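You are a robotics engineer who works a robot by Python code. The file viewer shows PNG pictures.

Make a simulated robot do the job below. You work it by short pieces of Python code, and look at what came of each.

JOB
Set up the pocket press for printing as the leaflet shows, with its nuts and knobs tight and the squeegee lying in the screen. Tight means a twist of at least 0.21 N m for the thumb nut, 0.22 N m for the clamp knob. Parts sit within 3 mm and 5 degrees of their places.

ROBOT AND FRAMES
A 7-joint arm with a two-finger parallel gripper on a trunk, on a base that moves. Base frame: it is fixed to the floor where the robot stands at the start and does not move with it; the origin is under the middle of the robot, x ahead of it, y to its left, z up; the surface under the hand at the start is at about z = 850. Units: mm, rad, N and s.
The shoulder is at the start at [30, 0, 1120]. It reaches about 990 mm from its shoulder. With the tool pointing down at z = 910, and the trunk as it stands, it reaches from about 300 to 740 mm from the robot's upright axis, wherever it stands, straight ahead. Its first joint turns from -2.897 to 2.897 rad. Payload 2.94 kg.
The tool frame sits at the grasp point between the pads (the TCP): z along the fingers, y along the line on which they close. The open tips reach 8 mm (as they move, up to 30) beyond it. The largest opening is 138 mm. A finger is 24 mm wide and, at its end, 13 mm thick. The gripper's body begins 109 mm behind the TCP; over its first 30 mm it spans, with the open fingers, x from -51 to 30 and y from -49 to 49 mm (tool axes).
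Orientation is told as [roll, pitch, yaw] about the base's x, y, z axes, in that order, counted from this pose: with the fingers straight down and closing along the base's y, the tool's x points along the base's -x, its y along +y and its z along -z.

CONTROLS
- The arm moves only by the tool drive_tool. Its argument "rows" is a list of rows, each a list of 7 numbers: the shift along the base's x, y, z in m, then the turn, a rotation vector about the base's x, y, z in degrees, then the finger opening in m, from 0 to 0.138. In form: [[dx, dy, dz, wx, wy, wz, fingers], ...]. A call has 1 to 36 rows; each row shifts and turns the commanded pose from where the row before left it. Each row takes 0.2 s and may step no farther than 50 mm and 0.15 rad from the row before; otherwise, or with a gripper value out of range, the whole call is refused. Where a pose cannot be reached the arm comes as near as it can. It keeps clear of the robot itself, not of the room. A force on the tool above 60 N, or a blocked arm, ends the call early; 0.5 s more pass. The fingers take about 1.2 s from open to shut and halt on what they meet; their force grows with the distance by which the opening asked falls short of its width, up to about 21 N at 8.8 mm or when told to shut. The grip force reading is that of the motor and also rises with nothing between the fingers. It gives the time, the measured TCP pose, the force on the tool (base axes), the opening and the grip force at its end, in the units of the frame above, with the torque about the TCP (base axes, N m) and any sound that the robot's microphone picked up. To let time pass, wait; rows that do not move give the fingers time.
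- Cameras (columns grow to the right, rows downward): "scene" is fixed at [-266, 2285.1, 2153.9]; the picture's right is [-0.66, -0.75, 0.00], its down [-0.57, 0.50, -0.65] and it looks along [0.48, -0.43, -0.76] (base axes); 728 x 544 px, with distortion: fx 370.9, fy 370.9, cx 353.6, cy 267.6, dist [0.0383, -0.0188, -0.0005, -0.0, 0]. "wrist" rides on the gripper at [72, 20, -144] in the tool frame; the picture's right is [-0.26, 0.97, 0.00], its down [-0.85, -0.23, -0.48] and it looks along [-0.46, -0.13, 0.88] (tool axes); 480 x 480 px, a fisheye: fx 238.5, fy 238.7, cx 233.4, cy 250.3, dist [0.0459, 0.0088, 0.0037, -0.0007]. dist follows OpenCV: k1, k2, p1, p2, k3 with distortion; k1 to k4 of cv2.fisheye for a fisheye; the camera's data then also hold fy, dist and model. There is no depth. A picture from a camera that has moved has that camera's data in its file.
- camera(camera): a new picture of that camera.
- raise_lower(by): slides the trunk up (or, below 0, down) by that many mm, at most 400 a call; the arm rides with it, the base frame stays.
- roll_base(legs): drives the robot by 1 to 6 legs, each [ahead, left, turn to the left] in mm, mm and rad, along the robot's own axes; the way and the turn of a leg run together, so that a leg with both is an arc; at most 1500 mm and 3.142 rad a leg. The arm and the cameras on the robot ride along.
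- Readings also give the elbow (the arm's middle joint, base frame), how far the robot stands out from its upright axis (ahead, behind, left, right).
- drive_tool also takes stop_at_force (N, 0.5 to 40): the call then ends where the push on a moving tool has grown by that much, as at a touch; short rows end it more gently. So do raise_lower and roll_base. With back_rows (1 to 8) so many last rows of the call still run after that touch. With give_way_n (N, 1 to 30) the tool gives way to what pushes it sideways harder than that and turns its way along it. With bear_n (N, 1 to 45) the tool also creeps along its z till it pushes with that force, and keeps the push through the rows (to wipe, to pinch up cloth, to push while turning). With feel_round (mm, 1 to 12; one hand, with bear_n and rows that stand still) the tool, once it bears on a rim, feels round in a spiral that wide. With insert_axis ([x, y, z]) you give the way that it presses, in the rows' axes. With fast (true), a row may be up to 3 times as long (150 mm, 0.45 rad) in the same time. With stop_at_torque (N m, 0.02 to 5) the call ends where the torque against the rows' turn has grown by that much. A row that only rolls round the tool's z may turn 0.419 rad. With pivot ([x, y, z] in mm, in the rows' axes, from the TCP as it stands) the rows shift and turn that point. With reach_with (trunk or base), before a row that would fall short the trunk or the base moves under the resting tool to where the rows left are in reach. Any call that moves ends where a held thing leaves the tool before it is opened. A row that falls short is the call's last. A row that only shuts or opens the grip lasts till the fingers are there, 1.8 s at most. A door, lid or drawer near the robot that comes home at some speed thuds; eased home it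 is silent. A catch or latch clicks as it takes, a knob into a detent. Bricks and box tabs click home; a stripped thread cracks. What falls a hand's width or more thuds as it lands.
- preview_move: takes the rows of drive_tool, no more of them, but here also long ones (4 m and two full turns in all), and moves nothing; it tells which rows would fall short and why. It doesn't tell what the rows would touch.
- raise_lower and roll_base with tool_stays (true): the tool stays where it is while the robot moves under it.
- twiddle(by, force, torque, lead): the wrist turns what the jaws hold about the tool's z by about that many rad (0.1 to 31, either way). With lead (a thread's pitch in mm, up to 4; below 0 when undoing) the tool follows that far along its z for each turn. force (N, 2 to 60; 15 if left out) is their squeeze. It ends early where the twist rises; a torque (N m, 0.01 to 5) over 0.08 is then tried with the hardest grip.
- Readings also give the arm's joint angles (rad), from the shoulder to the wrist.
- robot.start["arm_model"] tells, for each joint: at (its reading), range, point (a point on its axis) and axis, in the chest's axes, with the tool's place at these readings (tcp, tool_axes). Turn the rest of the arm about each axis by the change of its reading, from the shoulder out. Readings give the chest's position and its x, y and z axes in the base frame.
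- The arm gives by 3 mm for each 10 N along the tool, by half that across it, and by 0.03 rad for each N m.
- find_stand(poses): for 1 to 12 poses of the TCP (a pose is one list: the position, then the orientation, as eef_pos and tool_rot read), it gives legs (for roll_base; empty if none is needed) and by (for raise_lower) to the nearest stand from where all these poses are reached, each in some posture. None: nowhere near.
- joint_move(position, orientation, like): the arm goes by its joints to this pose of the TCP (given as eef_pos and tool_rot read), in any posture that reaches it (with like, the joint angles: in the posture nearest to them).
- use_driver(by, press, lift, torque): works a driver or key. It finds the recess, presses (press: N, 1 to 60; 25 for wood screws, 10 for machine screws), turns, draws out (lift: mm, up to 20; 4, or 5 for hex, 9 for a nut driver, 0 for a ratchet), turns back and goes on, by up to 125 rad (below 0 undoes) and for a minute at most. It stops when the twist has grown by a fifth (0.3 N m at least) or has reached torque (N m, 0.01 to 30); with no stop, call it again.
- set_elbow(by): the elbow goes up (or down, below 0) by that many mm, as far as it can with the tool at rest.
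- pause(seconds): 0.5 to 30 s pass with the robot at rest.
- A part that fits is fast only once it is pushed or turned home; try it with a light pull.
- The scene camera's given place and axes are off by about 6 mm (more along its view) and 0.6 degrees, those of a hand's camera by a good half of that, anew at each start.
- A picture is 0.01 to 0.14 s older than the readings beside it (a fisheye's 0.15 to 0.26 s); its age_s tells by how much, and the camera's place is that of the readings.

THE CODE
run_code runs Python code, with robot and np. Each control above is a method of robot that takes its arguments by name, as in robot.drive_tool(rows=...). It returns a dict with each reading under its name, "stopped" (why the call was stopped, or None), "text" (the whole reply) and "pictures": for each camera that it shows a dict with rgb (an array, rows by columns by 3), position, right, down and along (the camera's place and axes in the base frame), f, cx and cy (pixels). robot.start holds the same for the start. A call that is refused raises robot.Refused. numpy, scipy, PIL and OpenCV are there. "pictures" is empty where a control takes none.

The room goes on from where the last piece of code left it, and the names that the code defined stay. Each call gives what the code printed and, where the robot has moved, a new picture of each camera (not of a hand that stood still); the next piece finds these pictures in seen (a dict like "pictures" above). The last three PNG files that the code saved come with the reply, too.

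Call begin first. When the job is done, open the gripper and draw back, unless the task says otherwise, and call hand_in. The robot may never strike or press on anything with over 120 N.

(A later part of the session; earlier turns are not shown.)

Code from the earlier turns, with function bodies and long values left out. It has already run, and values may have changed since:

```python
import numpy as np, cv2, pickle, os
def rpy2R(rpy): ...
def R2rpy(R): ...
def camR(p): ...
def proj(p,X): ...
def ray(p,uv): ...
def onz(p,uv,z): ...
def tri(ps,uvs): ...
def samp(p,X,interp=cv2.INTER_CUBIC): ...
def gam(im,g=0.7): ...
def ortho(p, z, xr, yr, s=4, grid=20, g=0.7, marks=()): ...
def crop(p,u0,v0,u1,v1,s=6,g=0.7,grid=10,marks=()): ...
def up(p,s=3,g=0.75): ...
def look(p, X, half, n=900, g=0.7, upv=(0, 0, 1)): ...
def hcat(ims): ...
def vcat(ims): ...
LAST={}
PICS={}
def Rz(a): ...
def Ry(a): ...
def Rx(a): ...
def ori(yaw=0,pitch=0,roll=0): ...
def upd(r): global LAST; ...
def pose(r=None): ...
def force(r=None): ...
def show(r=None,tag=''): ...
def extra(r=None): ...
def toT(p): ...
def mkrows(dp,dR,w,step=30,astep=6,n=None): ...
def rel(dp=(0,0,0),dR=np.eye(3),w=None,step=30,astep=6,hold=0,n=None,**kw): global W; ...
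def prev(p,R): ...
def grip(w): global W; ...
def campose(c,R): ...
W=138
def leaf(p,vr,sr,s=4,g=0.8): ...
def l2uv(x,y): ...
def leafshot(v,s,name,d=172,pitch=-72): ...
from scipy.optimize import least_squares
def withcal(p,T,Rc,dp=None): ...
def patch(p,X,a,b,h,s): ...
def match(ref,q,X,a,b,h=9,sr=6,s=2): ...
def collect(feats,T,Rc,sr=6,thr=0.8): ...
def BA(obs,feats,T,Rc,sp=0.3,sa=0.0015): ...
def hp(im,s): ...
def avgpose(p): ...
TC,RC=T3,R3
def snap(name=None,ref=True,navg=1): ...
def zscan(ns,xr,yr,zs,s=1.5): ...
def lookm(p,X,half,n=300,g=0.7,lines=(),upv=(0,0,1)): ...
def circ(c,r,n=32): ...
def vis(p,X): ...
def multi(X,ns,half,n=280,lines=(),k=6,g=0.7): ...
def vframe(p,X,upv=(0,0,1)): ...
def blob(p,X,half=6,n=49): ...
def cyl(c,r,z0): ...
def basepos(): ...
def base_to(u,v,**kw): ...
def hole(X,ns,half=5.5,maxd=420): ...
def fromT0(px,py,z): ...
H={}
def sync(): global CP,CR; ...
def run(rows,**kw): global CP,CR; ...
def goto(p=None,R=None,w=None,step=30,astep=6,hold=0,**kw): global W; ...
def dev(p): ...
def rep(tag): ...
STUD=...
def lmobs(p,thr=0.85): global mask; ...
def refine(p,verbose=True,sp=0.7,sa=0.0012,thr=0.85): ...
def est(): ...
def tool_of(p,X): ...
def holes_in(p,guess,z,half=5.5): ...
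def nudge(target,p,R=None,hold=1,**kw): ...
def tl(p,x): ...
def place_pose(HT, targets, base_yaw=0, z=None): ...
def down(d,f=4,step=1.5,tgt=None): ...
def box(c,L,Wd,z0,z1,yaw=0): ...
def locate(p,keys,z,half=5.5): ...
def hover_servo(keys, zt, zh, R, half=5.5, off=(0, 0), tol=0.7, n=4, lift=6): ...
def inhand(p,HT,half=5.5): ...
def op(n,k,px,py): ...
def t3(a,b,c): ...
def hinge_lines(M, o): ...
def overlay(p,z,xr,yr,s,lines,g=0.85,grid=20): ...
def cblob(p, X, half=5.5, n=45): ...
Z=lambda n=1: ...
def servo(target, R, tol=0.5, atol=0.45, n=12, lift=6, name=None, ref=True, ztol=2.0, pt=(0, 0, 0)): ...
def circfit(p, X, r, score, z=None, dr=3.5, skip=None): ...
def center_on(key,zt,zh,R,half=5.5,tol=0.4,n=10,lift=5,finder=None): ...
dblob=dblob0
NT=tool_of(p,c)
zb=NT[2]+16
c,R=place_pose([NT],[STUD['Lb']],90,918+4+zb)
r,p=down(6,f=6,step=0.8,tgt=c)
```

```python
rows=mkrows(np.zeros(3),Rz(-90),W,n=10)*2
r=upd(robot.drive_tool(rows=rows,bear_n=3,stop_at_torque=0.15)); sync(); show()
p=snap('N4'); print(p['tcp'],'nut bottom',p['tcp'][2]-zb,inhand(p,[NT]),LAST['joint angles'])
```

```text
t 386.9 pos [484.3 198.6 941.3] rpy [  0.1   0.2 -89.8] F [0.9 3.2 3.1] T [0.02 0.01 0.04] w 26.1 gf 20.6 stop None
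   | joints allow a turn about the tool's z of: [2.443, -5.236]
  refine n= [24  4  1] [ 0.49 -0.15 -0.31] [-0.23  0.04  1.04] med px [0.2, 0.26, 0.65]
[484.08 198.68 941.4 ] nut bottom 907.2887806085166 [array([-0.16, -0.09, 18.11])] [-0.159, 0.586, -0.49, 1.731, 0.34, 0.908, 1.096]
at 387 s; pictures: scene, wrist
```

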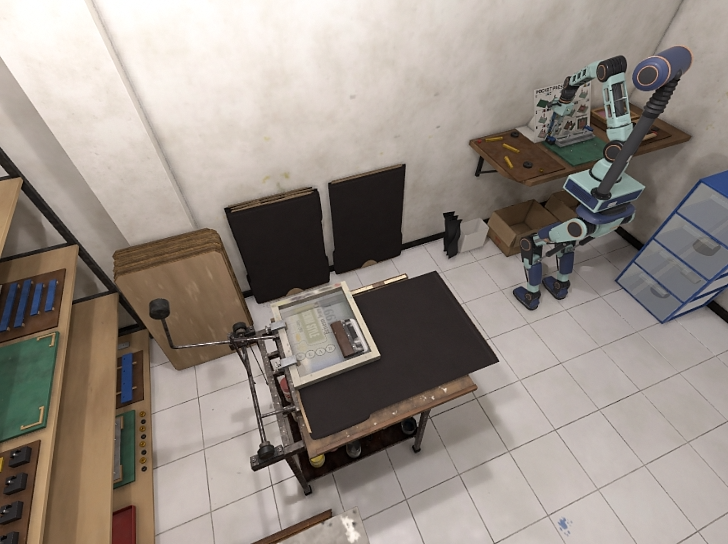

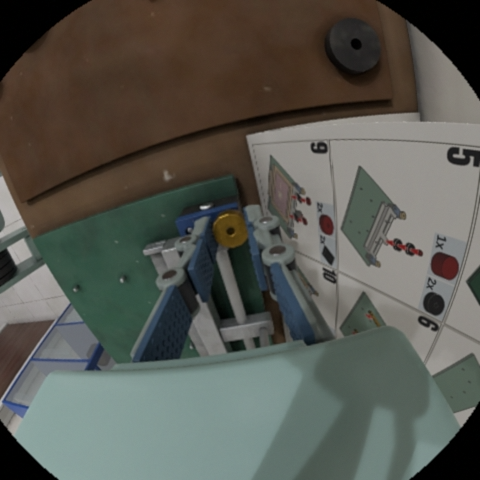

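```python
r=upd(robot.twiddle(by=6.28,force=15,torque=0.30,lead=1.5)); sync(); W=LAST['gripper_width']; show()
upd(robot.pause(seconds=0.6)); p=snap('N5'); print(p['tcp'],LAST['joint angles'])
def height_on_axis(p,uv,axis):
    d=ray(p,uv); o=p['position']; t=((np.asarray(axis)[:2]-o[:2])@d[:2])/(d[:2]@d[:2]); X=o+d*t; return X
print(height_on_axis(p,dblob(p,(483.7,198,922)),STUD['Lb']))
lookm(p,(483.7,198,915),40,600,lines=[circ((483.7,198.05,920),13.5)]).save('a.png')
```

```text
t 411.4 pos [484.1 198.5 940.7] rpy [  0.2   0.3 -90.1] F [-0.5  0.4 -0.3] T [-0.02  0.07  0.01] w 40.2 gf 0.2 stop None
   | mean force: [-0.15, 0.05, 0.06]
   | fingers rolled: 6.283
   | strokes: 4
  refine n= [21  4  3] [ 0.35  0.29 -0.59] [-0.14 -0.03 -0.01] med px [0.22, 0.19, 0.35]
[484.03 198.57 940.21] [-0.115, 0.576, -0.435, 1.735, 0.305, 0.897, 1.126]
[483.89 197.99 921.46]
at 412 s; pictures: scene, wrist, a.png
```

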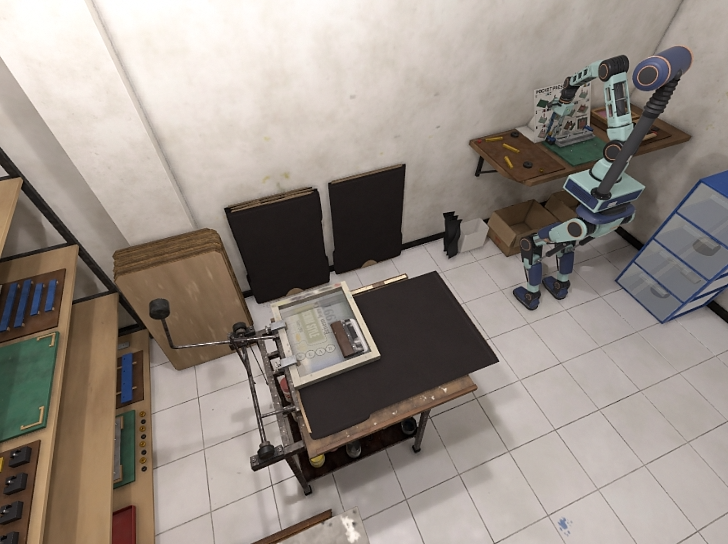

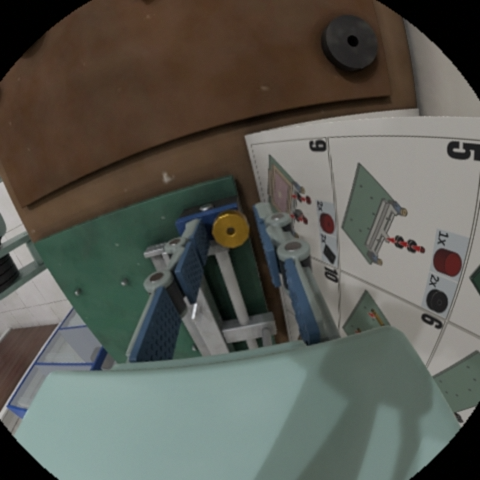

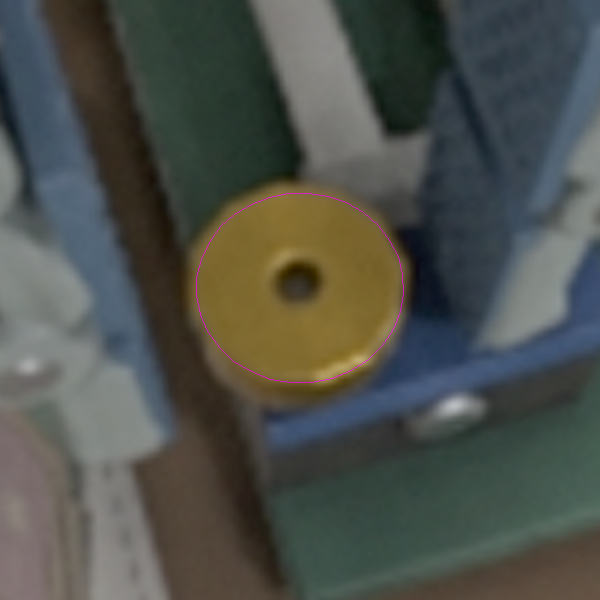

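```python
r=upd(robot.twiddle(by=15,force=15,torque=0.30,lead=1.25)); sync(); W=LAST['gripper_width']; show()
upd(robot.pause(seconds=0.6)); p=snap('N6'); print(p['tcp'],LAST['joint angles'])
print(height_on_axis(p,dblob(p,(483.7,198,921)),STUD['Lb']))
lookm(p,(483.7,198,915),40,600,lines=[circ((483.7,198.05,920),13.5)]).save('a.png')
```

```text
t 464.6 pos [483.5 198.  938.7] rpy [  0.9   0.5 -49.6] F [-0.8  0.1  0. ] T [-0.01 -0.    0.  ] w 39.2 gf 0.0 stop None
   | mean force: [0.07, 0.06, -0.29]
   | fingers rolled: 14.992
   | strokes: 7
  refine n= [11  5  6] [ 0.13  0.36 -0.29] [-0.16  0.03 -0.01] med px [0.11, 0.06, 0.39]
[483.83 198.03 938.71] [0.056, 0.55, -0.213, 1.735, 0.166, 0.873, 0.524]
[483.65 198.03 921.3 ]
at 465 s; pictures: scene, wrist, a.png
```

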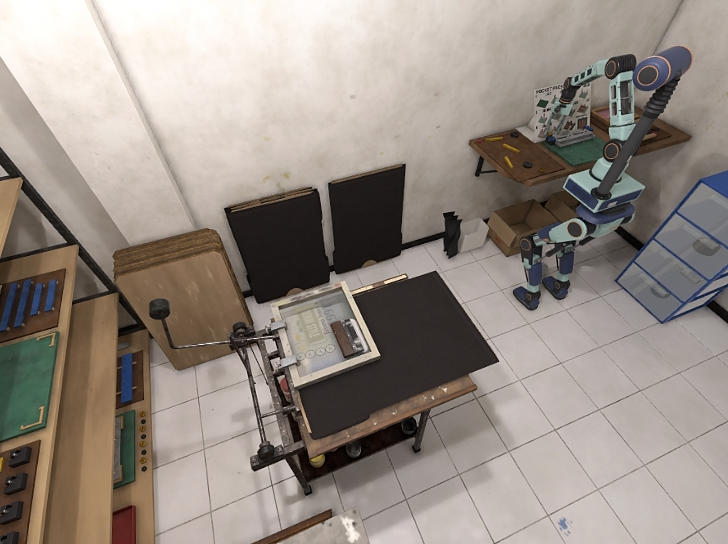

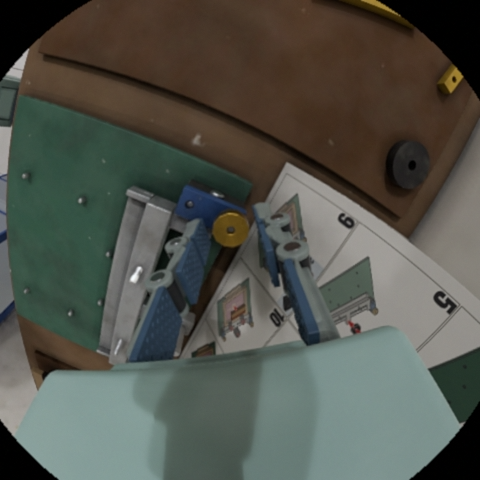

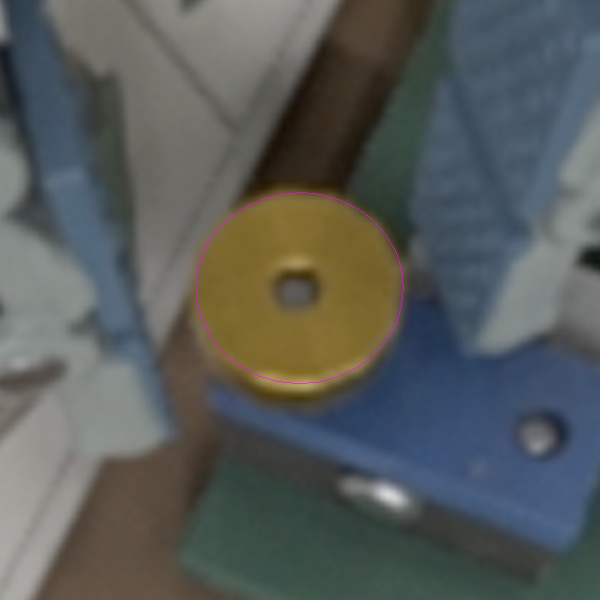

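```python
r=upd(robot.twiddle(by=10,force=15,torque=0.30,lead=1.0)); sync(); W=LAST['gripper_width']; show()
upd(robot.pause(seconds=0.6)); p=snap('N7'); print(p['tcp'],LAST['joint angles'])
lookm(p,(483.7,198,915),40,600,lines=[circ((483.7,198.05,920),13.5)]).save('a.png')
```

```text
t 487.3 pos [483.7 197.8 938.9] rpy [  0.6   0.5 -43.8] F [ 0.2 -0.2  0.3] T [ 0.   -0.01 -0.01] w 40.6 gf 0.1 stop the twist at the wrist rose to the torque asked for
   | mean force: [0.0, 0.01, -0.14]
   | fingers rolled: 2.845
   | strokes: 4
   | stopped: the twist at the wrist rose to the torque asked for
  refine n= [13  6  6] [ 0.32  0.6  -0.32] [-0.09  0.01 -0.04] med px [0.11, 0.12, 0.41]
[484.1  197.92 938.94] [0.077, 0.55, -0.185, 1.73, 0.143, 0.876, 0.44]
at 488 s; pictures: scene, wrist, a.png
```

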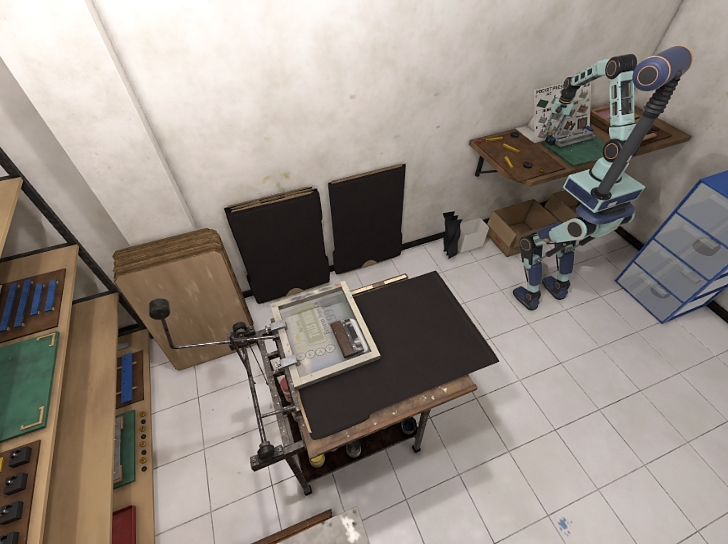

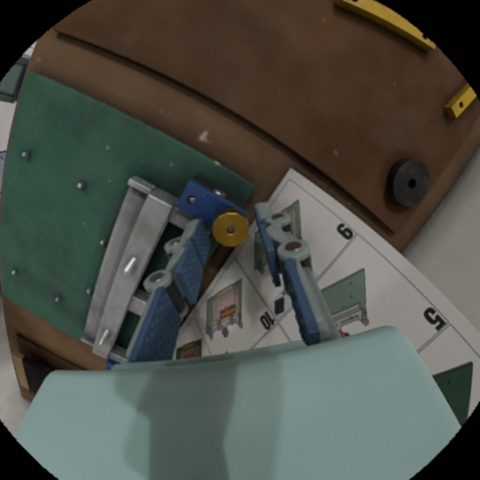

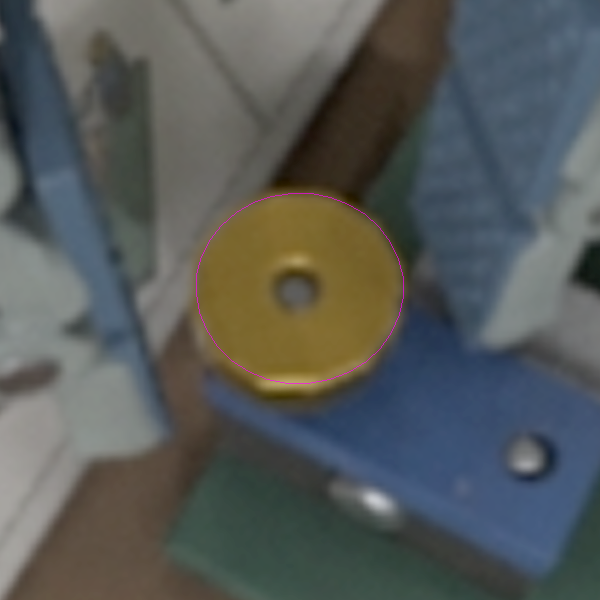

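```python
def tz(n=4):
    v=[]
    for i in range(n): upd(robot.pause(seconds=0.5)); v.append(LAST['ft_torque'][2])
    return np.mean(v)
def verify(tmax=0.28,stepdeg=1.0,nmax=14,wopen=42):
    t0=tz(); grip(10); rel(hold=2); y0=R2rpy(pose()[1])[2]; log=[]; k=0
    for k in range(1,nmax+1):
        rel(dR=Rz(-stepdeg),n=1,hold=1); t=tz(3)-t0; log.append('%.1f:%.2f'%(np.degrees(R2rpy(pose()[1])[2]-y0),t))
        if t>tmax: break
    print('  twist',' '.join(log),'w',LAST['gripper_width'],'F',force()); extra()
    grip(wopen); rel(hold=1); return t
verify()
```

```text
twist -1.0:0.16 -1.7:0.17 -2.5:0.15 -3.5:0.15 -4.6:0.16 -5.7:0.17 -6.5:0.16 -7.5:0.17 -8.4:0.17 -9.6:0.19 -10.5:0.16 -11.7:0.19 -12.5:0.18 -13.4:0.19 w 26.4 F [ 0.2  -0.25 -1.  ]
   | mean force: [0.05, 0.37, 0.52]
at 521 s; pictures: scene, wrist
```

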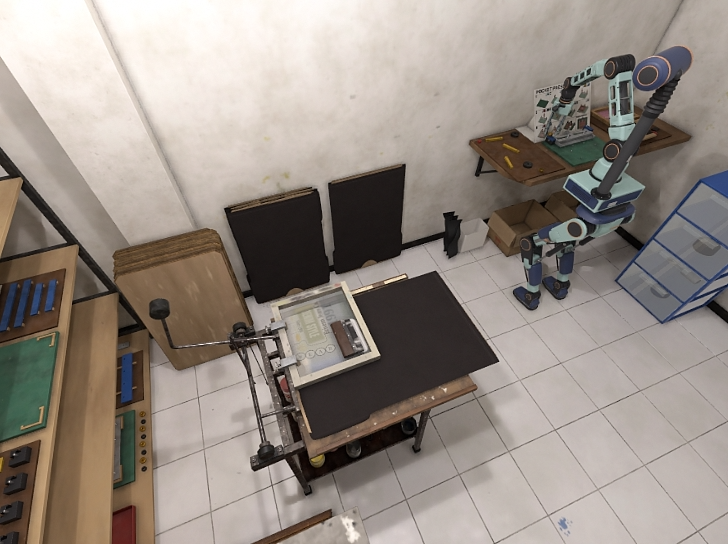

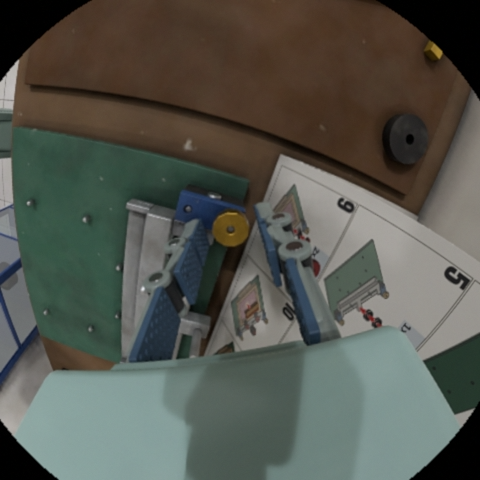

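```python
def tighten(tmax=0.29,stepdeg=4.0,nmax=20,wopen=42,npz=4):
    t0=tz(6); grip(10); rel(hold=2); y0=R2rpy(pose()[1])[2]; log=[]; w0=LAST['gripper_width']
    for k in range(1,nmax+1):
        rel(dR=Rz(-stepdeg),n=1,hold=1); ti=LAST['ft_torque'][2]-t0; t=tz(npz)-t0; log.append('%.0f:%.2f(%.2f,w%.1f)'%(np.degrees(R2rpy(pose()[1])[2]-y0),t,ti,LAST['gripper_width']))
        extra() if ('crack' in LAST['text'] or 'sound' in LAST['text']) else None
        if t>tmax: break
    print('  zero %.3f w0 %.1f'%(t0,w0),' '.join(log),'F',force())
    grip(wopen); rel(hold=1); return t
rel(dR=Rz(60),hold=1)
tighten(); show()
```

```text
zero -0.003 w0 27.7 -4:0.03(0.03,w27.3) -8:-0.05(-0.05,w26.3) -12:0.13(0.17,w25.9) -16:0.11(0.14,w26.2) -20:0.13(0.08,w27.0) -24:0.13(0.21,w27.2) -28:0.09(0.29,w27.6) -32:0.13(0.21,w27.9) -36:0.12(0.21,w27.9) -40:0.11(0.18,w27.9) -44:0.06(0.11,w27.9) -48:0.04(0.06,w27.4) -52:-0.01(0.02,w26.9) -56:-0.05(-0.07,w26.9) -60:0.03(0.03,w25.7) -64:0.15(0.35,w25.7) -68:0.14(0.28,w26.7) -72:0.15(0.26,w27.3) -76:0.14(0.27,w27.3) -80:0.12(0.18,w27.3) F [-1.17 -0.    0.3 ]
 t 581.3 pos [484.1 197.2 939.6] rpy [  0.5   0.3 -77.7] F [-0.2  0.6 -0.9] T [-0.   -0.02  0.01] w 42.2 gf 0.0 stop None
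   | mean force: [0.03, -0.17, -0.42]
   | joints allow a turn about the tool's z of: [2.618, -4.887]
at 581 s; pictures: scene, wrist
```

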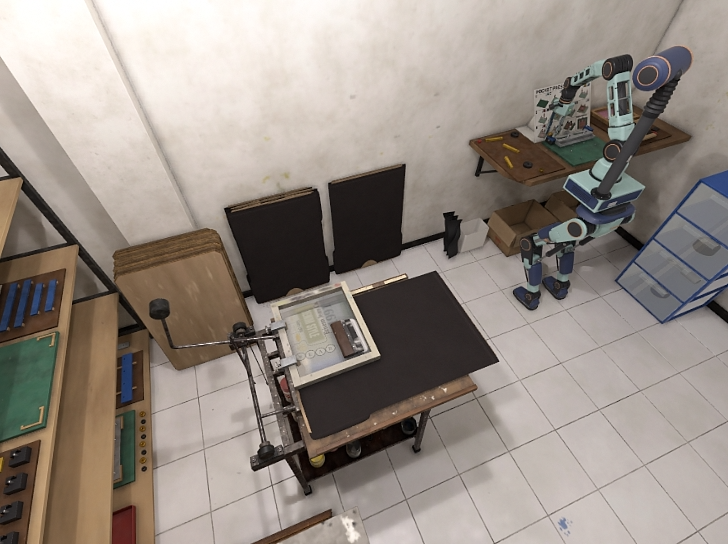

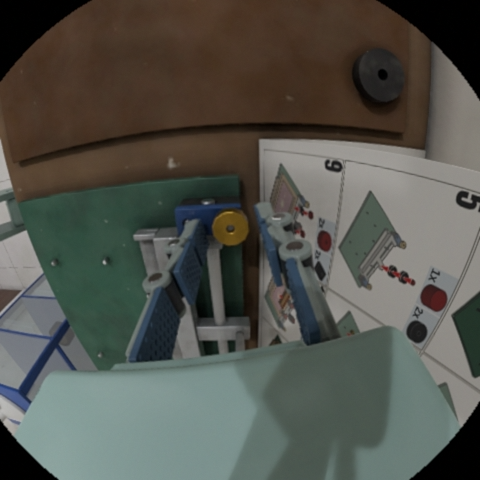

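```python
upd(robot.pause(seconds=0.5)); p=snap('N8',navg=1)
yel=lambda im:im[...,0]+im[...,1]-2*im[...,2]
def outline(p,c,r,score):
    th=np.linspace(0,2*np.pi,180,endpoint=False); rs=np.linspace(r-2.5,r+2.5,51)
    P=np.asarray(c)+np.stack([np.cos(th)[:,None]*rs,np.sin(th)[:,None]*rs,0*th[:,None]*rs],-1)
    s=score(samp(p,P).astype(float)); g=-np.gradient(cv2.GaussianBlur(s,(9,1),2),axis=1); g=np.maximum(g,0)**3
    R_=(g*rs).sum(1)/g.sum(1)
    out={}
    for k in (8,10,12,16):
        z=((R_-R_.mean())*np.exp(1j*k*th)).mean()*2; out[k]=(round(abs(z),2),round(np.degrees(np.angle(z))/k,1))
    return round(R_.mean(),2),out
for n in ('N5','N6','N7','N8'): print(n,outline(PICS[n],(483.7,198.05,920),13.7,yel))
hcat([ortho(PICS[n],920,(463,504),(178,219),s=10,grid=0) for n in ('N6','N7','N8')]).save('a.png')
```

```text
refine n= [19  5  5] [ 0.17  0.84 -0.73] [-0.13  0.05 -0.05] med px [0.16, 0.11, 0.37]
N5 (np.float64(14.18), {8: (np.float64(0.05), np.float64(-8.6)), 10: (np.float64(0.04), np.float64(-12.6)), 12: (np.float64(0.12), np.float64(-8.0)), 16: (np.float64(0.01), np.float64(-0.4))})
N6 (np.float64(13.95), {8: (np.float64(0.06), np.float64(-11.4)), 10: (np.float64(0.03), np.float64(-2.8)), 12: (np.float64(0.09), np.float64(2.9)), 16: (np.float64(0.03), np.float64(10.9))})
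N7 (np.float64(13.91), {8: (np.float64(0.07), np.float64(-3.8)), 10: (np.float64(0.05), np.float64(8.3)), 12: (np.float64(0.1), np.float64(11.4)), 16: (np.float64(0.01), np.float64(-0.6))})
N8 (np.float64(13.93), {8: (np.float64(0.02), np.float64(7.5)), 10: (np.float64(0.01), np.float64(-12.7)), 12: (np.float64(0.1), np.float64(-10.3)), 16: (np.float64(0.01), np.float64(0.4))})
at 582 s; pictures: scene, wrist, a.png
```

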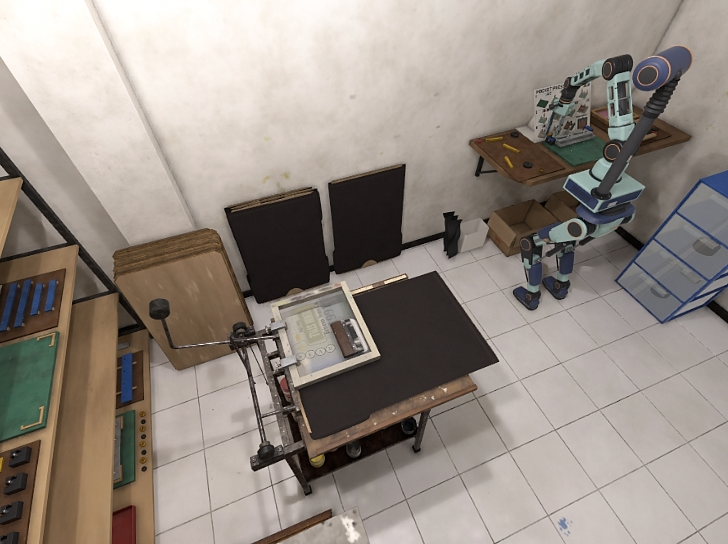

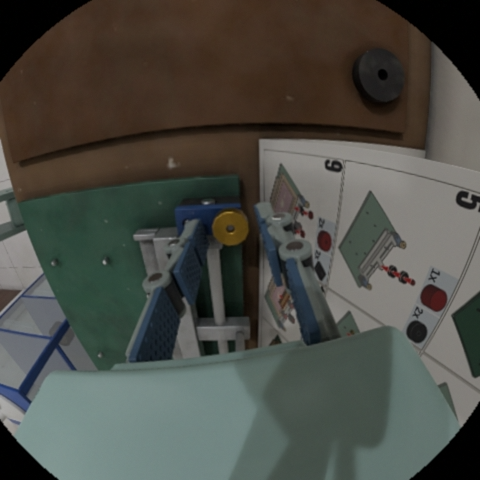

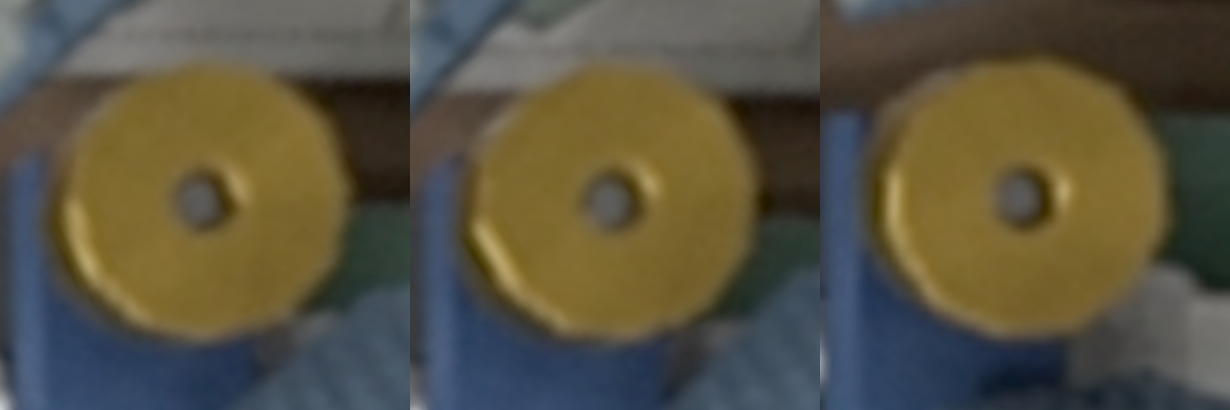

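```python
def phase(c,r=13.7,score=yel,k=12):
    upd(robot.pause(seconds=0.5)); p=snap(ref=False); p=refine(p,verbose=False); o=outline(p,c,r,score)[1][k]; return float(o[1]),float(o[0])
goto(None,ori(-13),hold=1); print('phase',phase((483.7,198.05,920)))
grip(10); rel(hold=2); show(); y0=np.degrees(R2rpy(pose()[1])[2])
r=rel(dR=Rz(-14),n=20,stop_at_torque=0.30); show(); print('turned',np.degrees(R2rpy(pose()[1])[2])-y0)
log=[]
for i in range(10): upd(robot.pause(seconds=0.5)); log.append((LAST['ft_torque'][2],LAST['gripper_width']))
print(log)
grip(42); print('phase',phase((483.7,198.05,920)))
```

```text
phase (-10.1, 0.11)
 t 586.6 pos [484.6 197.4 938.3] rpy [  0.2   0.1 -13.1] F [0.1 2.3 0.6] T [ 0.05 -0.   -0.02] w 26.5 gf 20.7 stop None
   | mean force: [1.47, 1.63, -0.14]
   | joints allow a turn about the tool's z of: [3.84, -3.84]
 t 589.7 pos [483.  197.9 939.2] rpy [  0.2  -0.2 -18.9] F [-0.6  0.6  0.2] T [-0.01 -0.01  0.02] w 26.2 gf 21.2 stop stopped in row 10: the torque grew by the amount asked; the commanded pose is now the measured one
   | joints allow a turn about the tool's z of: [3.665, -3.84]
   | stopped in row 10: the torque grew by the amount asked; the commanded pose is now the measured one
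turned -5.786873730821311
[(0.01, 26.2), (0.01, 26.2), (0.03, 26.2), (0.06, 26.2), (0.02, 26.2), (0.05, 26.2), (0.03, 26.2), (0.05, 26.2), (0.01, 26.2), (0.0, 26.2)]
phase (-10.5, 0.12)
at 596 s; pictures: scene, wrist
```

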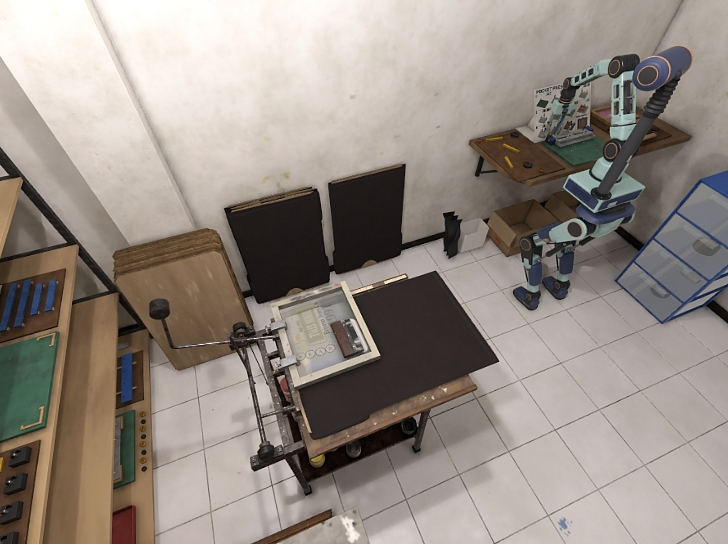

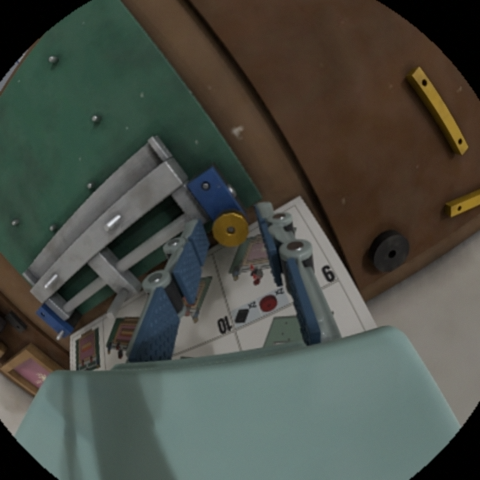

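```python
goto((None,None,1000),step=15); goto((330,420,990),ori(0),w=42); show(); prev((253.8,429,894),ori(0)); print(LAST['joint angles'])
```

```text
t 599.6 pos [330.8 419.3 990.9] rpy [0.1 0.  0.5] F [0.3 1.1 0.4] T [-0.05  0.    0.01] w 42.6 gf 0.1 stop None
   | joints allow a turn about the tool's z of: [2.618, -3.491]
every row is in reach
[-0.223, 0.122, 0.113, 2.19, -0.017, 0.831, 0.342]
at 600 s; pictures: scene, wrist
```

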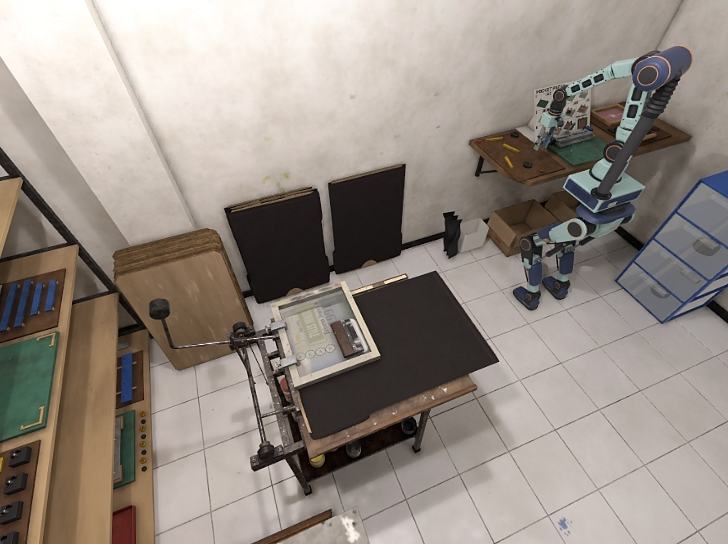

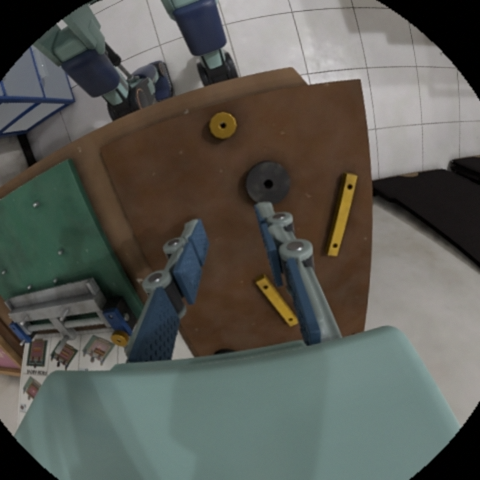

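```python
goto((253.8,429,930),hold=1); goto((None,None,918),step=6,hold=2); p=est(); c=onz(p,dblob(p,H['nutB']),876); print(c,p['tcp']); H['nutB']=c
r=nudge((c[0],c[1],895),p,step=5,stop_at_force=4); assert not r['stopped']
p,c=center_on('nutB',876,894,ori(0))
grip(15); show(); p=snap('N10',ref=False); c=onz(p,dblob(p,H['nutB']),876); NT=tool_of(p,c); print(NT)
rel((0,0,15),step=5); goto((330,400,1000),step=20,hold=1); p=est(); NT=inhand(p,[NT])[0]; print(NT)
zb=NT[2]+16
c,R=place_pose([NT],[STUD['Rb']],60,918+4+zb); print(c)
goto((c[0]-30,c[1]+40,1015),R); goto(c+(0,0,15),R); goto(c,R,step=8,hold=2); show(); print(LAST['joint angles'])
p=servo(c,R,tol=0.45,name='N11',pt=NT+(0,0,16)); print(inhand(p,[NT]))
r,p=down(12,f=3,step=1,tgt=c); print('nut bottom',p['tcp'][2]-zb)
if not r['stopped']: r,p=down(8,f=5,step=0.8,tgt=c); print('nut bottom',p['tcp'][2]-zb)
show()
```

```text
[253.27 428.31 876.  ] [254.97 428.38 918.02]
  centre -0.2,0.1,1.1
 t 604.2 pos [253.7 429.9 894.4] rpy [0.2 0.1 0.4] F [ 0.5  0.1 -0.3] T [0.01 0.01 0.02] w 25.7 gf 20.8 stop None
   | mean force: [-0.13, 0.02, 0.49]
   | joints allow a turn about the tool's z of: [3.665, -4.538]
[-0.33  0.21 19.12]
[-0.37  0.16 19.12]
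[482.06 -82.8  957.12]
 t 612.8 pos [482.9 -82.3 957.3] rpy [-0.3 -0.1 60. ] F [ 0.3 -0.8 -0.1] T [-0.01 -0.    0.01] w 25.7 gf 20.7 stop None
   | mean force: [0.05, -0.39, -0.65]
   | joints allow a turn about the tool's z of: [5.236, -1.571]
[0.641, 0.826, -0.044, 1.159, 0.038, 1.154, -1.731]
  refine n= [16  5  5] [ 0.03 -0.44  0.12] [ 0.13  0.01 -0.01] med px [0.17, 0.32, 0.24]
  servo -0.8,-0.3 | -0.2,0.4  final [-0.16  0.4   1.25] ang [-0.24 -0.21 -0.04]
[array([-0.28,  0.57, 19.12])]
down 12 -> tcp [482.42 -83.56 944.05] lat err [-0.36  0.76] F [ 0.7  -0.17  0.8 ]  []
nut bottom 908.936662036436
down 8 -> tcp [482.39 -83.58 944.05] lat err [-0.34  0.78] F [1.14 0.95 0.3 ] STOP []
nut bottom 908.9295761415957
 t 618.4 pos [483.9 -83.1 944.2] rpy [ 0.3  0.  60. ] F [1.1 0.9 0.3] T [-0.03  0.03  0.01] w 25.7 gf 21.0 stop stopped in row 5: the force on the tool changed by as much as was asked; the commanded pose now lies on the row's line, as far along as the tool got
   | joints allow a turn about the tool's z of: [5.236, -1.571]
   | stopped in row 5: the force on the tool changed by as much as was asked; the commanded pose now lies on the row's line, as far along as the tool got
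at 618 s; pictures: scene, wrist
```

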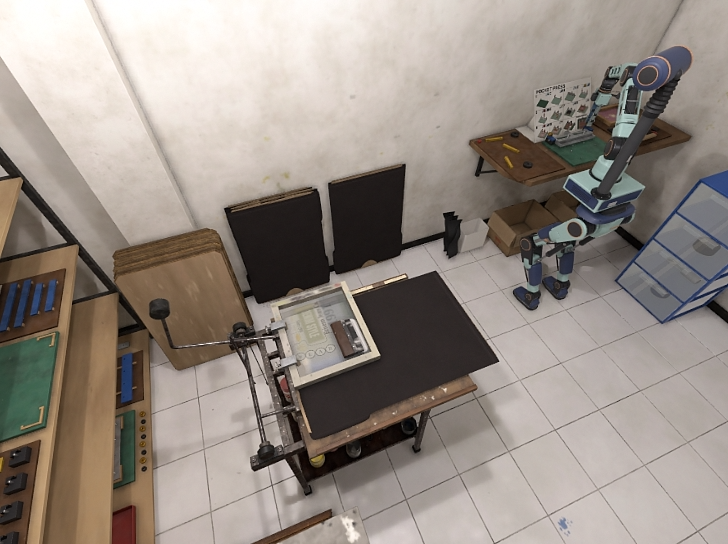

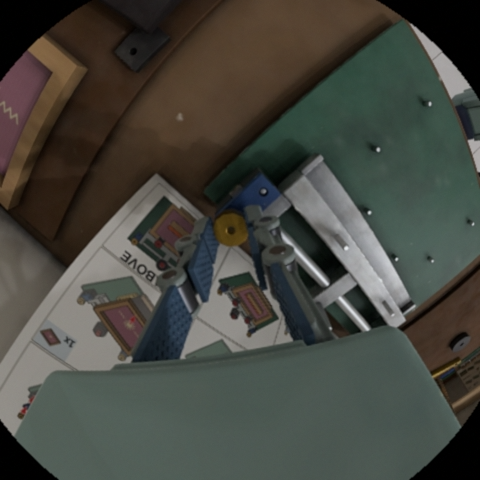

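```python
rows=mkrows(np.zeros(3),Rz(-75),W,n=9)*2
r=upd(robot.drive_tool(rows=rows,bear_n=3,stop_at_torque=0.15)); sync(); show()
r=upd(robot.twiddle(by=30,force=15,torque=0.32,lead=1.0)); sync(); W=LAST['gripper_width']; show()
upd(robot.pause(seconds=0.6)); p=snap('N12'); print(p['tcp'],LAST['joint angles'])
lookm(p,(*STUD['Rb'][:2],915),40,600,lines=[circ((*STUD['Rb'][:2],920),13.5)]).save('a.png')
```

```text
t 622.4 pos [482.8 -82.2 944.2] rpy [  0.3   0.4 -89.5] F [1.6 4.4 3.3] T [ 0.19 -0.03  0.04] w 25.7 gf 20.9 stop None
   | joints allow a turn about the tool's z of: [2.618, -4.189]
 t 686.0 pos [484.2 -83.6 940.3] rpy [ -0.4   0.6 140. ] F [ 0.1 -0.3  0.3] T [ 0.02 -0.   -0.01] w 39.2 gf 0.1 stop None
   | mean force: [0.04, -0.06, 0.17]
   | fingers rolled: 21.118
   | strokes: 8
  refine n= [50  0  0] [ 0.64 -0.15 -0.07] [0.16 0.08 0.08] med px [0.16]
[483.73 -83.78 940.95] [0.283, 0.965, -0.747, 1.173, 0.646, 1.222, 2.827]
at 687 s; pictures: scene, wrist, a.png
```

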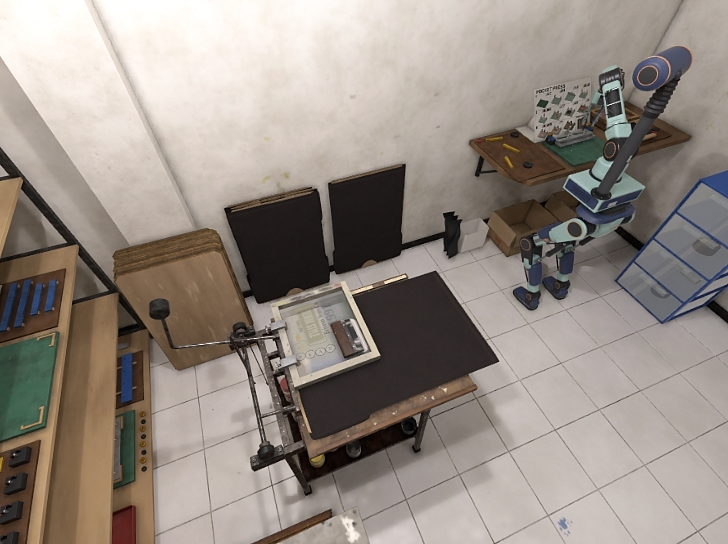

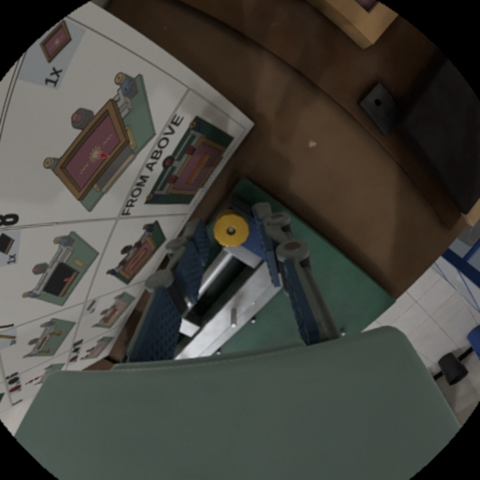

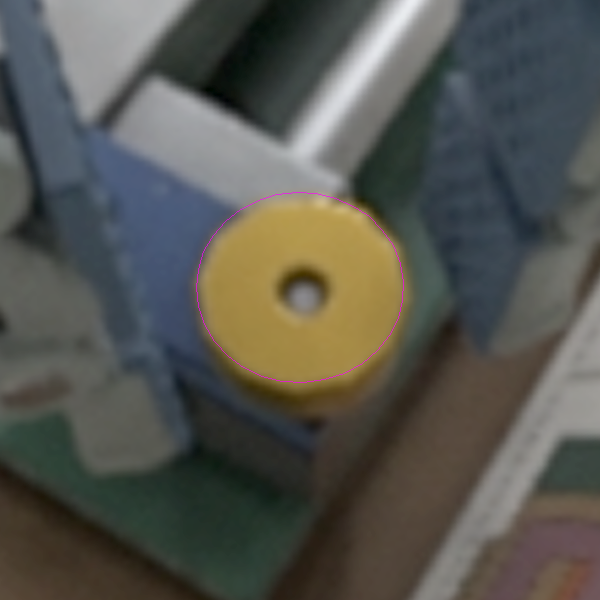

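```python
def euler_now():
    e=R2rpy(CR); j7=LAST['joint angles'][6]
    if j7>1.3 and e[2]>0.6: e[2]-=2*np.pi
    if j7<-1.3 and e[2]<-1.2: e[2]+=2*np.pi
    return e
def goto(p=None,R=None,w=None,step=30,astep=6,hold=0,**kw):
    global W
    if w is not None: W=w
    p0=CP
    p=p0 if p is None else np.array([a if b is None else b for a,b in zip(p0,p)],float)
    e0=euler_now(); e1=e0 if R is None else R2rpy(R)
    n=int(max(1,np.ceil(np.linalg.norm(p-p0)/step),np.ceil(np.degrees(np.linalg.norm(e1-e0))/astep)))
    rows=[]
    for i in range(n):
        dR=rpy2R(e0+(e1-e0)*(i+1)/n)@rpy2R(e0+(e1-e0)*i/n).T
        rows+=mkrows((p-p0)/n,dR,W,n=1)
    return run(rows+[[0,0,0,0,0,0,W/1000]]*hold,**kw)
print(np.degrees(euler_now()))
goto((482.1,-82.4,941),ori(0),w=44,astep=8,hold=3); show(); print(LAST['joint angles'])
def platecheck(p):
    Xs,uv,wt,kind=lmobs(p); m=kind==0
    f=lambda d:np.r_[((proj(withcal(p,TC,RC,d),Xs[m])-uv[m])/0.12).ravel(),d[:3]/.7,d[3:]/.0012]
    d=least_squares(f,np.zeros(6),loss='cauchy',f_scale=2,x_scale=[1,1,1,.002,.002,.002]).x; q=withcal(p,TC,RC,d)
    for X,u in zip(Xs[~m],uv[~m]): print('   plate mark',X[:2].round(),(onz(q,u,X[2])-X)[:2])
p=snap('N13'); platecheck(p); print(p['tcp'],circfit(p,(482.1,-82.4,920.5),13.8,yel))
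```

```text
[  -0.4     0.57 -220.03]
 t 692.9 pos [479.7 -80.2 941.3] rpy [-0.1  0.1  0.2] F [ 0.6 -0.5  0.1] T [ 0.01 -0.05  0.02] w 44.6 gf 0.1 stop None
   | mean force: [-0.22, 0.59, -0.03]
   | joints allow a turn about the tool's z of: [4.014, -2.618]
[0.679, 0.841, 0.03, 1.183, -0.026, 1.117, -0.649]
  refine n= [29  0  3] [ 0.71 -0.51  0.12] [-0.09  0.04  0.05] med px [0.09, 0.28]
   plate mark [381.  99.] [ 0.25 -0.12]
   plate mark [380.  19.] [ 0.26 -0.05]
   plate mark [337. -30.] [0.3  0.03]
[480.6  -80.92 940.81] (array([482.15, -82.6 , 920.5 ]), np.float64(13.687899102374505))
at 693 s; pictures: scene, wrist
```

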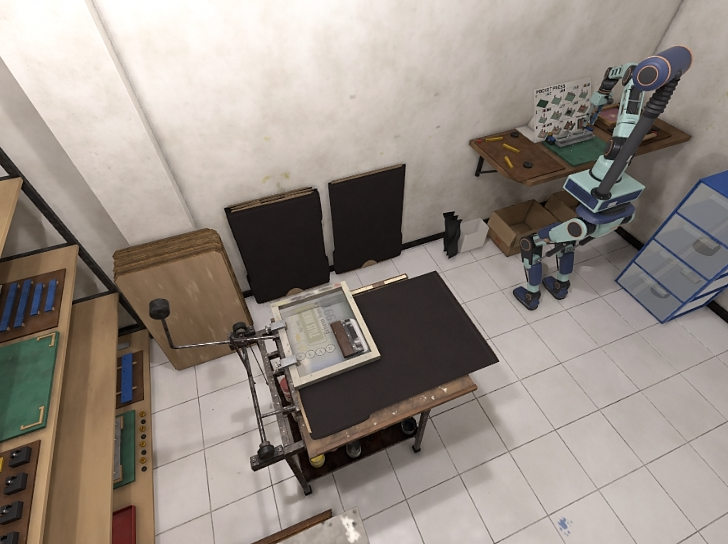

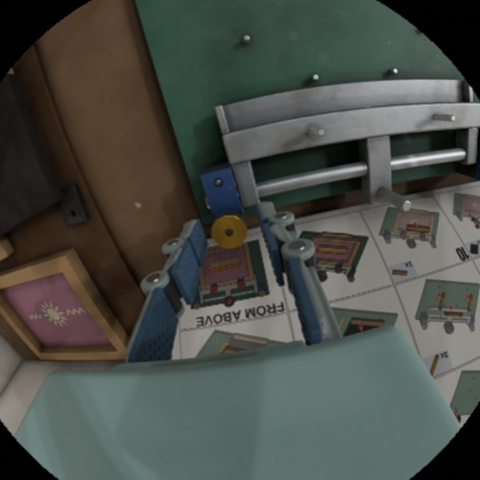

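```python
p=servo((482.1,-82.45,939),ori(0),tol=0.5,lift=4)
r=upd(robot.twiddle(by=9,force=15,torque=0.33,lead=1.0)); sync(); W=LAST['gripper_width']; show()
upd(robot.pause(seconds=0.6)); p=snap('N14'); print(p['tcp'],LAST['joint angles'],np.degrees(euler_now()))
```

```text
refine n= [29  0  3] [ 0.71 -0.52  0.12] [-0.09  0.04  0.05] med px [0.09, 0.26]
  servo 1.5,-1.5 | 0.8,0.4 | 1.2,0.2 | -1.1,0.6 | -0.2,0.2  final [-0.18  0.22 -0.07] ang [ 0.15 -0.09  0.43]
 t 712.7 pos [481.2 -83.1 938.2] rpy [   0.1    0.1 -167.6] F [-0.1 -0.3  0.6] T [ 0.   -0.01  0.04] w 40.5 gf 0.1 stop the twist at the wrist rose to the torque asked for
   | mean force: [-0.16, -0.03, -0.1]
   | fingers rolled: 2.653
   | strokes: 3
   | stopped: the twist at the wrist rose to the torque asked for
  refine n= [34  3  3] [ 0.68  0.16 -0.38] [0.09 0.03 0.05] med px [0.17, 0.19, 0.19]
[482.07 -82.82 938.43] [0.361, 0.92, -0.574, 1.173, 0.487, 1.178, 1.993] [   0.11    0.06 -167.6 ]
at 713 s; pictures: scene, wrist
```

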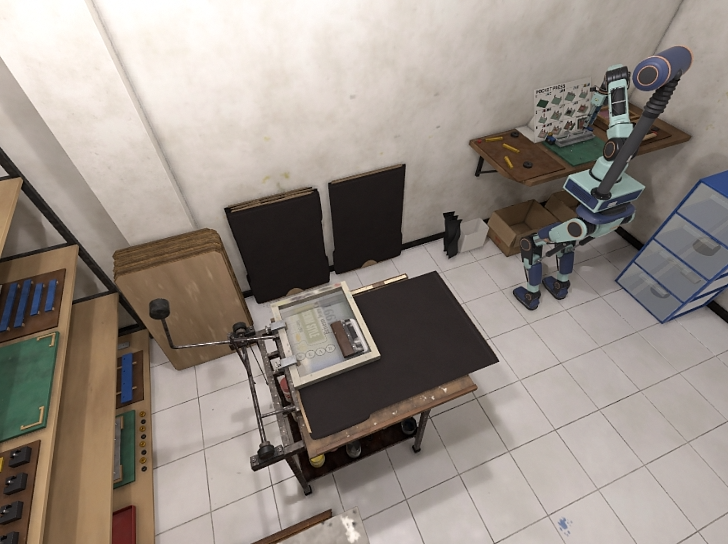

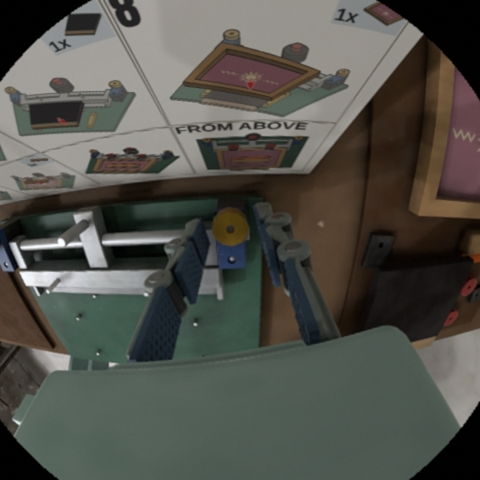

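```python
def slowtest(c,tq=0.31,span=30,wopen=42,r=13.7,score=yel,k=12,wclose=10):
    a=phase(c,r,score,k); grip(wclose); rel(hold=2); w0=LAST['gripper_width']; t0=tz(3); y0=np.degrees(euler_now()[2]); y0=np.degrees(R2rpy(pose()[1])[2])
    res=rel(dR=Rz(-span),n=36,stop_at_torque=tq); w1=LAST['gripper_width']; y1=np.degrees(R2rpy(pose()[1])[2]); F=force()
    for l in res['text'].split('\n'):
        if 'crack' in l or 'sound' in l or 'heard' in l: print(l)
    grip(wopen); b=phase(c,r,score,k)
    print('  slow test: stop',bool(res['stopped']),'start torque %.2f'%t0,'hand turned %.1f'%(y1-y0),'w',w0,w1,'phase',a,b,'F',F); return res
goto(None,ori(15),w=44,astep=8,hold=2); p=servo((482.1,-82.45,938.7),ori(15),tol=0.6,lift=4)
cN=(482.1,-82.45,920)
slowtest(cN); rel(dR=Rz(3),hold=1); slowtest(cN); print(np.degrees(euler_now()))
```

```text
refine n= [31  1  3] [ 0.45  0.28 -0.2 ] [ 0.    0.03 -0.07] med px [0.1, 0.08, 0.18]
  servo 1.2,0.4 | -0.1,0.0  final [-0.14  0.    0.22] ang [-0.13  0.05 -0.19]
  slow test: stop True start torque -0.05 hand turned -6.8 w 26.3 26.1 phase (3.6, 0.14) (1.9, 0.13) F [-1.44 -0.42 -0.3 ]
  slow test: stop True start torque -0.02 hand turned -6.0 w 26.6 25.8 phase (1.9, 0.15) (-1.4, 0.11) F [0.06 1.3  1.  ]
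[0.29 0.   5.33]
at 738 s; pictures: scene, wrist
```

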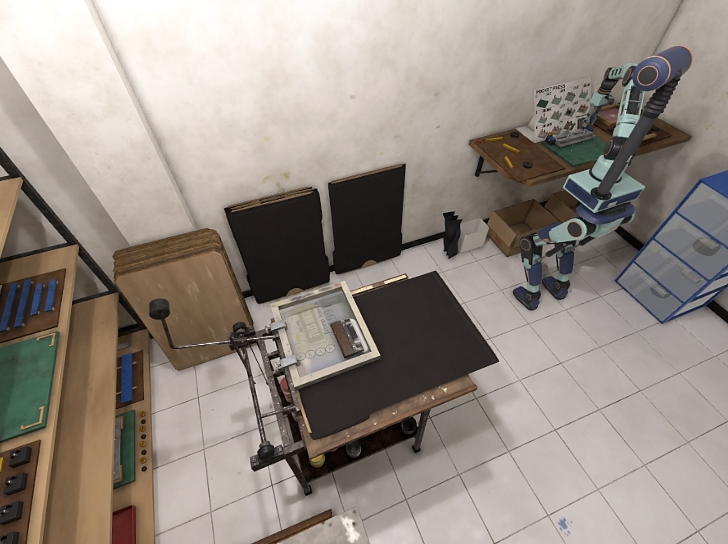

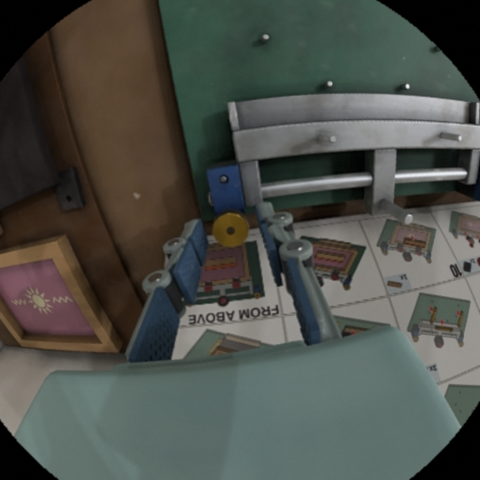

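```python
slowtest(cN,tq=0.38); rel(dR=Rz(2),hold=1); slowtest(cN,tq=0.30); print(np.degrees(euler_now()))
```

```text
slow test: stop True start torque 0.03 hand turned -18.6 w 26.0 26.4 phase (-1.1, 0.11) (10.7, 0.09) F [-0.31  0.85  0.3 ]
  slow test: stop True start torque -0.02 hand turned -1.0 w 25.9 25.9 phase (11.7, 0.13) (11.1, 0.08) F [-0.44 -0.26  0.9 ]
[  0.17  -0.17 -11.92]
at 757 s; pictures: scene, wrist
```

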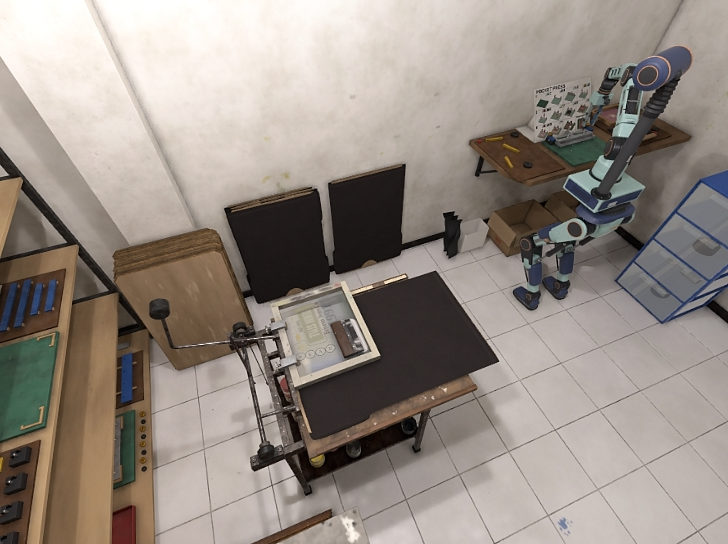

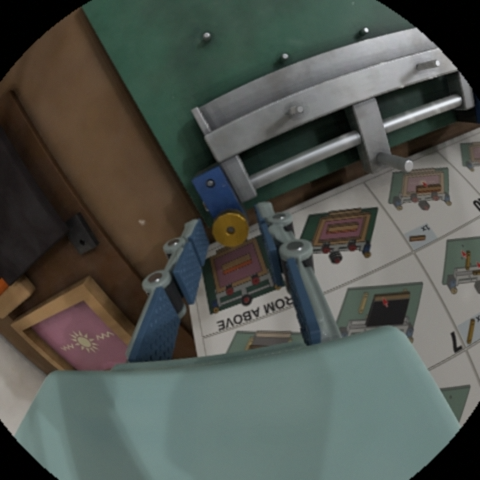

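```python
goto((None,None,1000),step=15); goto((486,57,1000),ori(0),w=64,hold=3); P0=snap('P0'); goto((470,80,990),ori(-70),hold=3); P1=snap('P1'); goto((470,30,990),ori(60),hold=3); P2=snap('P2')
POST=np.array([486.6,57.2,935.])
multi(POST-(0,0,5),['P0','P1','P2','H13','N13','K4'],14,n=400,k=4,lines=[circ(POST,5),circ(POST-(0,0,12),5)]).save('a.png')
goto((420,300,1010),ori(0)); goto((328.2,461,940)); goto((None,None,915),step=6,hold=2); p=snap('D0',ref=False); c=onz(p,dblob(p,H['discA'],8),874); H['discA']=c; print(c,p['tcp'])
ortho(p,874,(c[0]-45,c[0]+45),(c[1]-45,c[1]+45),s=7,grid=10,marks=[(*c[:2],25),(*c[:2],5.3)]).save('b.png')
```

```text
refine n= [44  3  5] [ 0.24 -0.4  -0.99] [-0.08 -0.02  0.03] med px [0.12, 0.1, 0.36]
  refine n= [46  6  6] [0.24 0.38 0.13] [-0.03 -0.1  -0.05] med px [0.17, 0.25, 0.32]
  refine n= [46  4  6] [-0.17  0.22  0.46] [ 0.08 -0.14  0.09] med px [0.11, 0.25, 0.13]
[327.62 460.84 874.  ] [325.79 460.96 916.14]
at 774 s; pictures: scene, wrist, a.png, b.png
```

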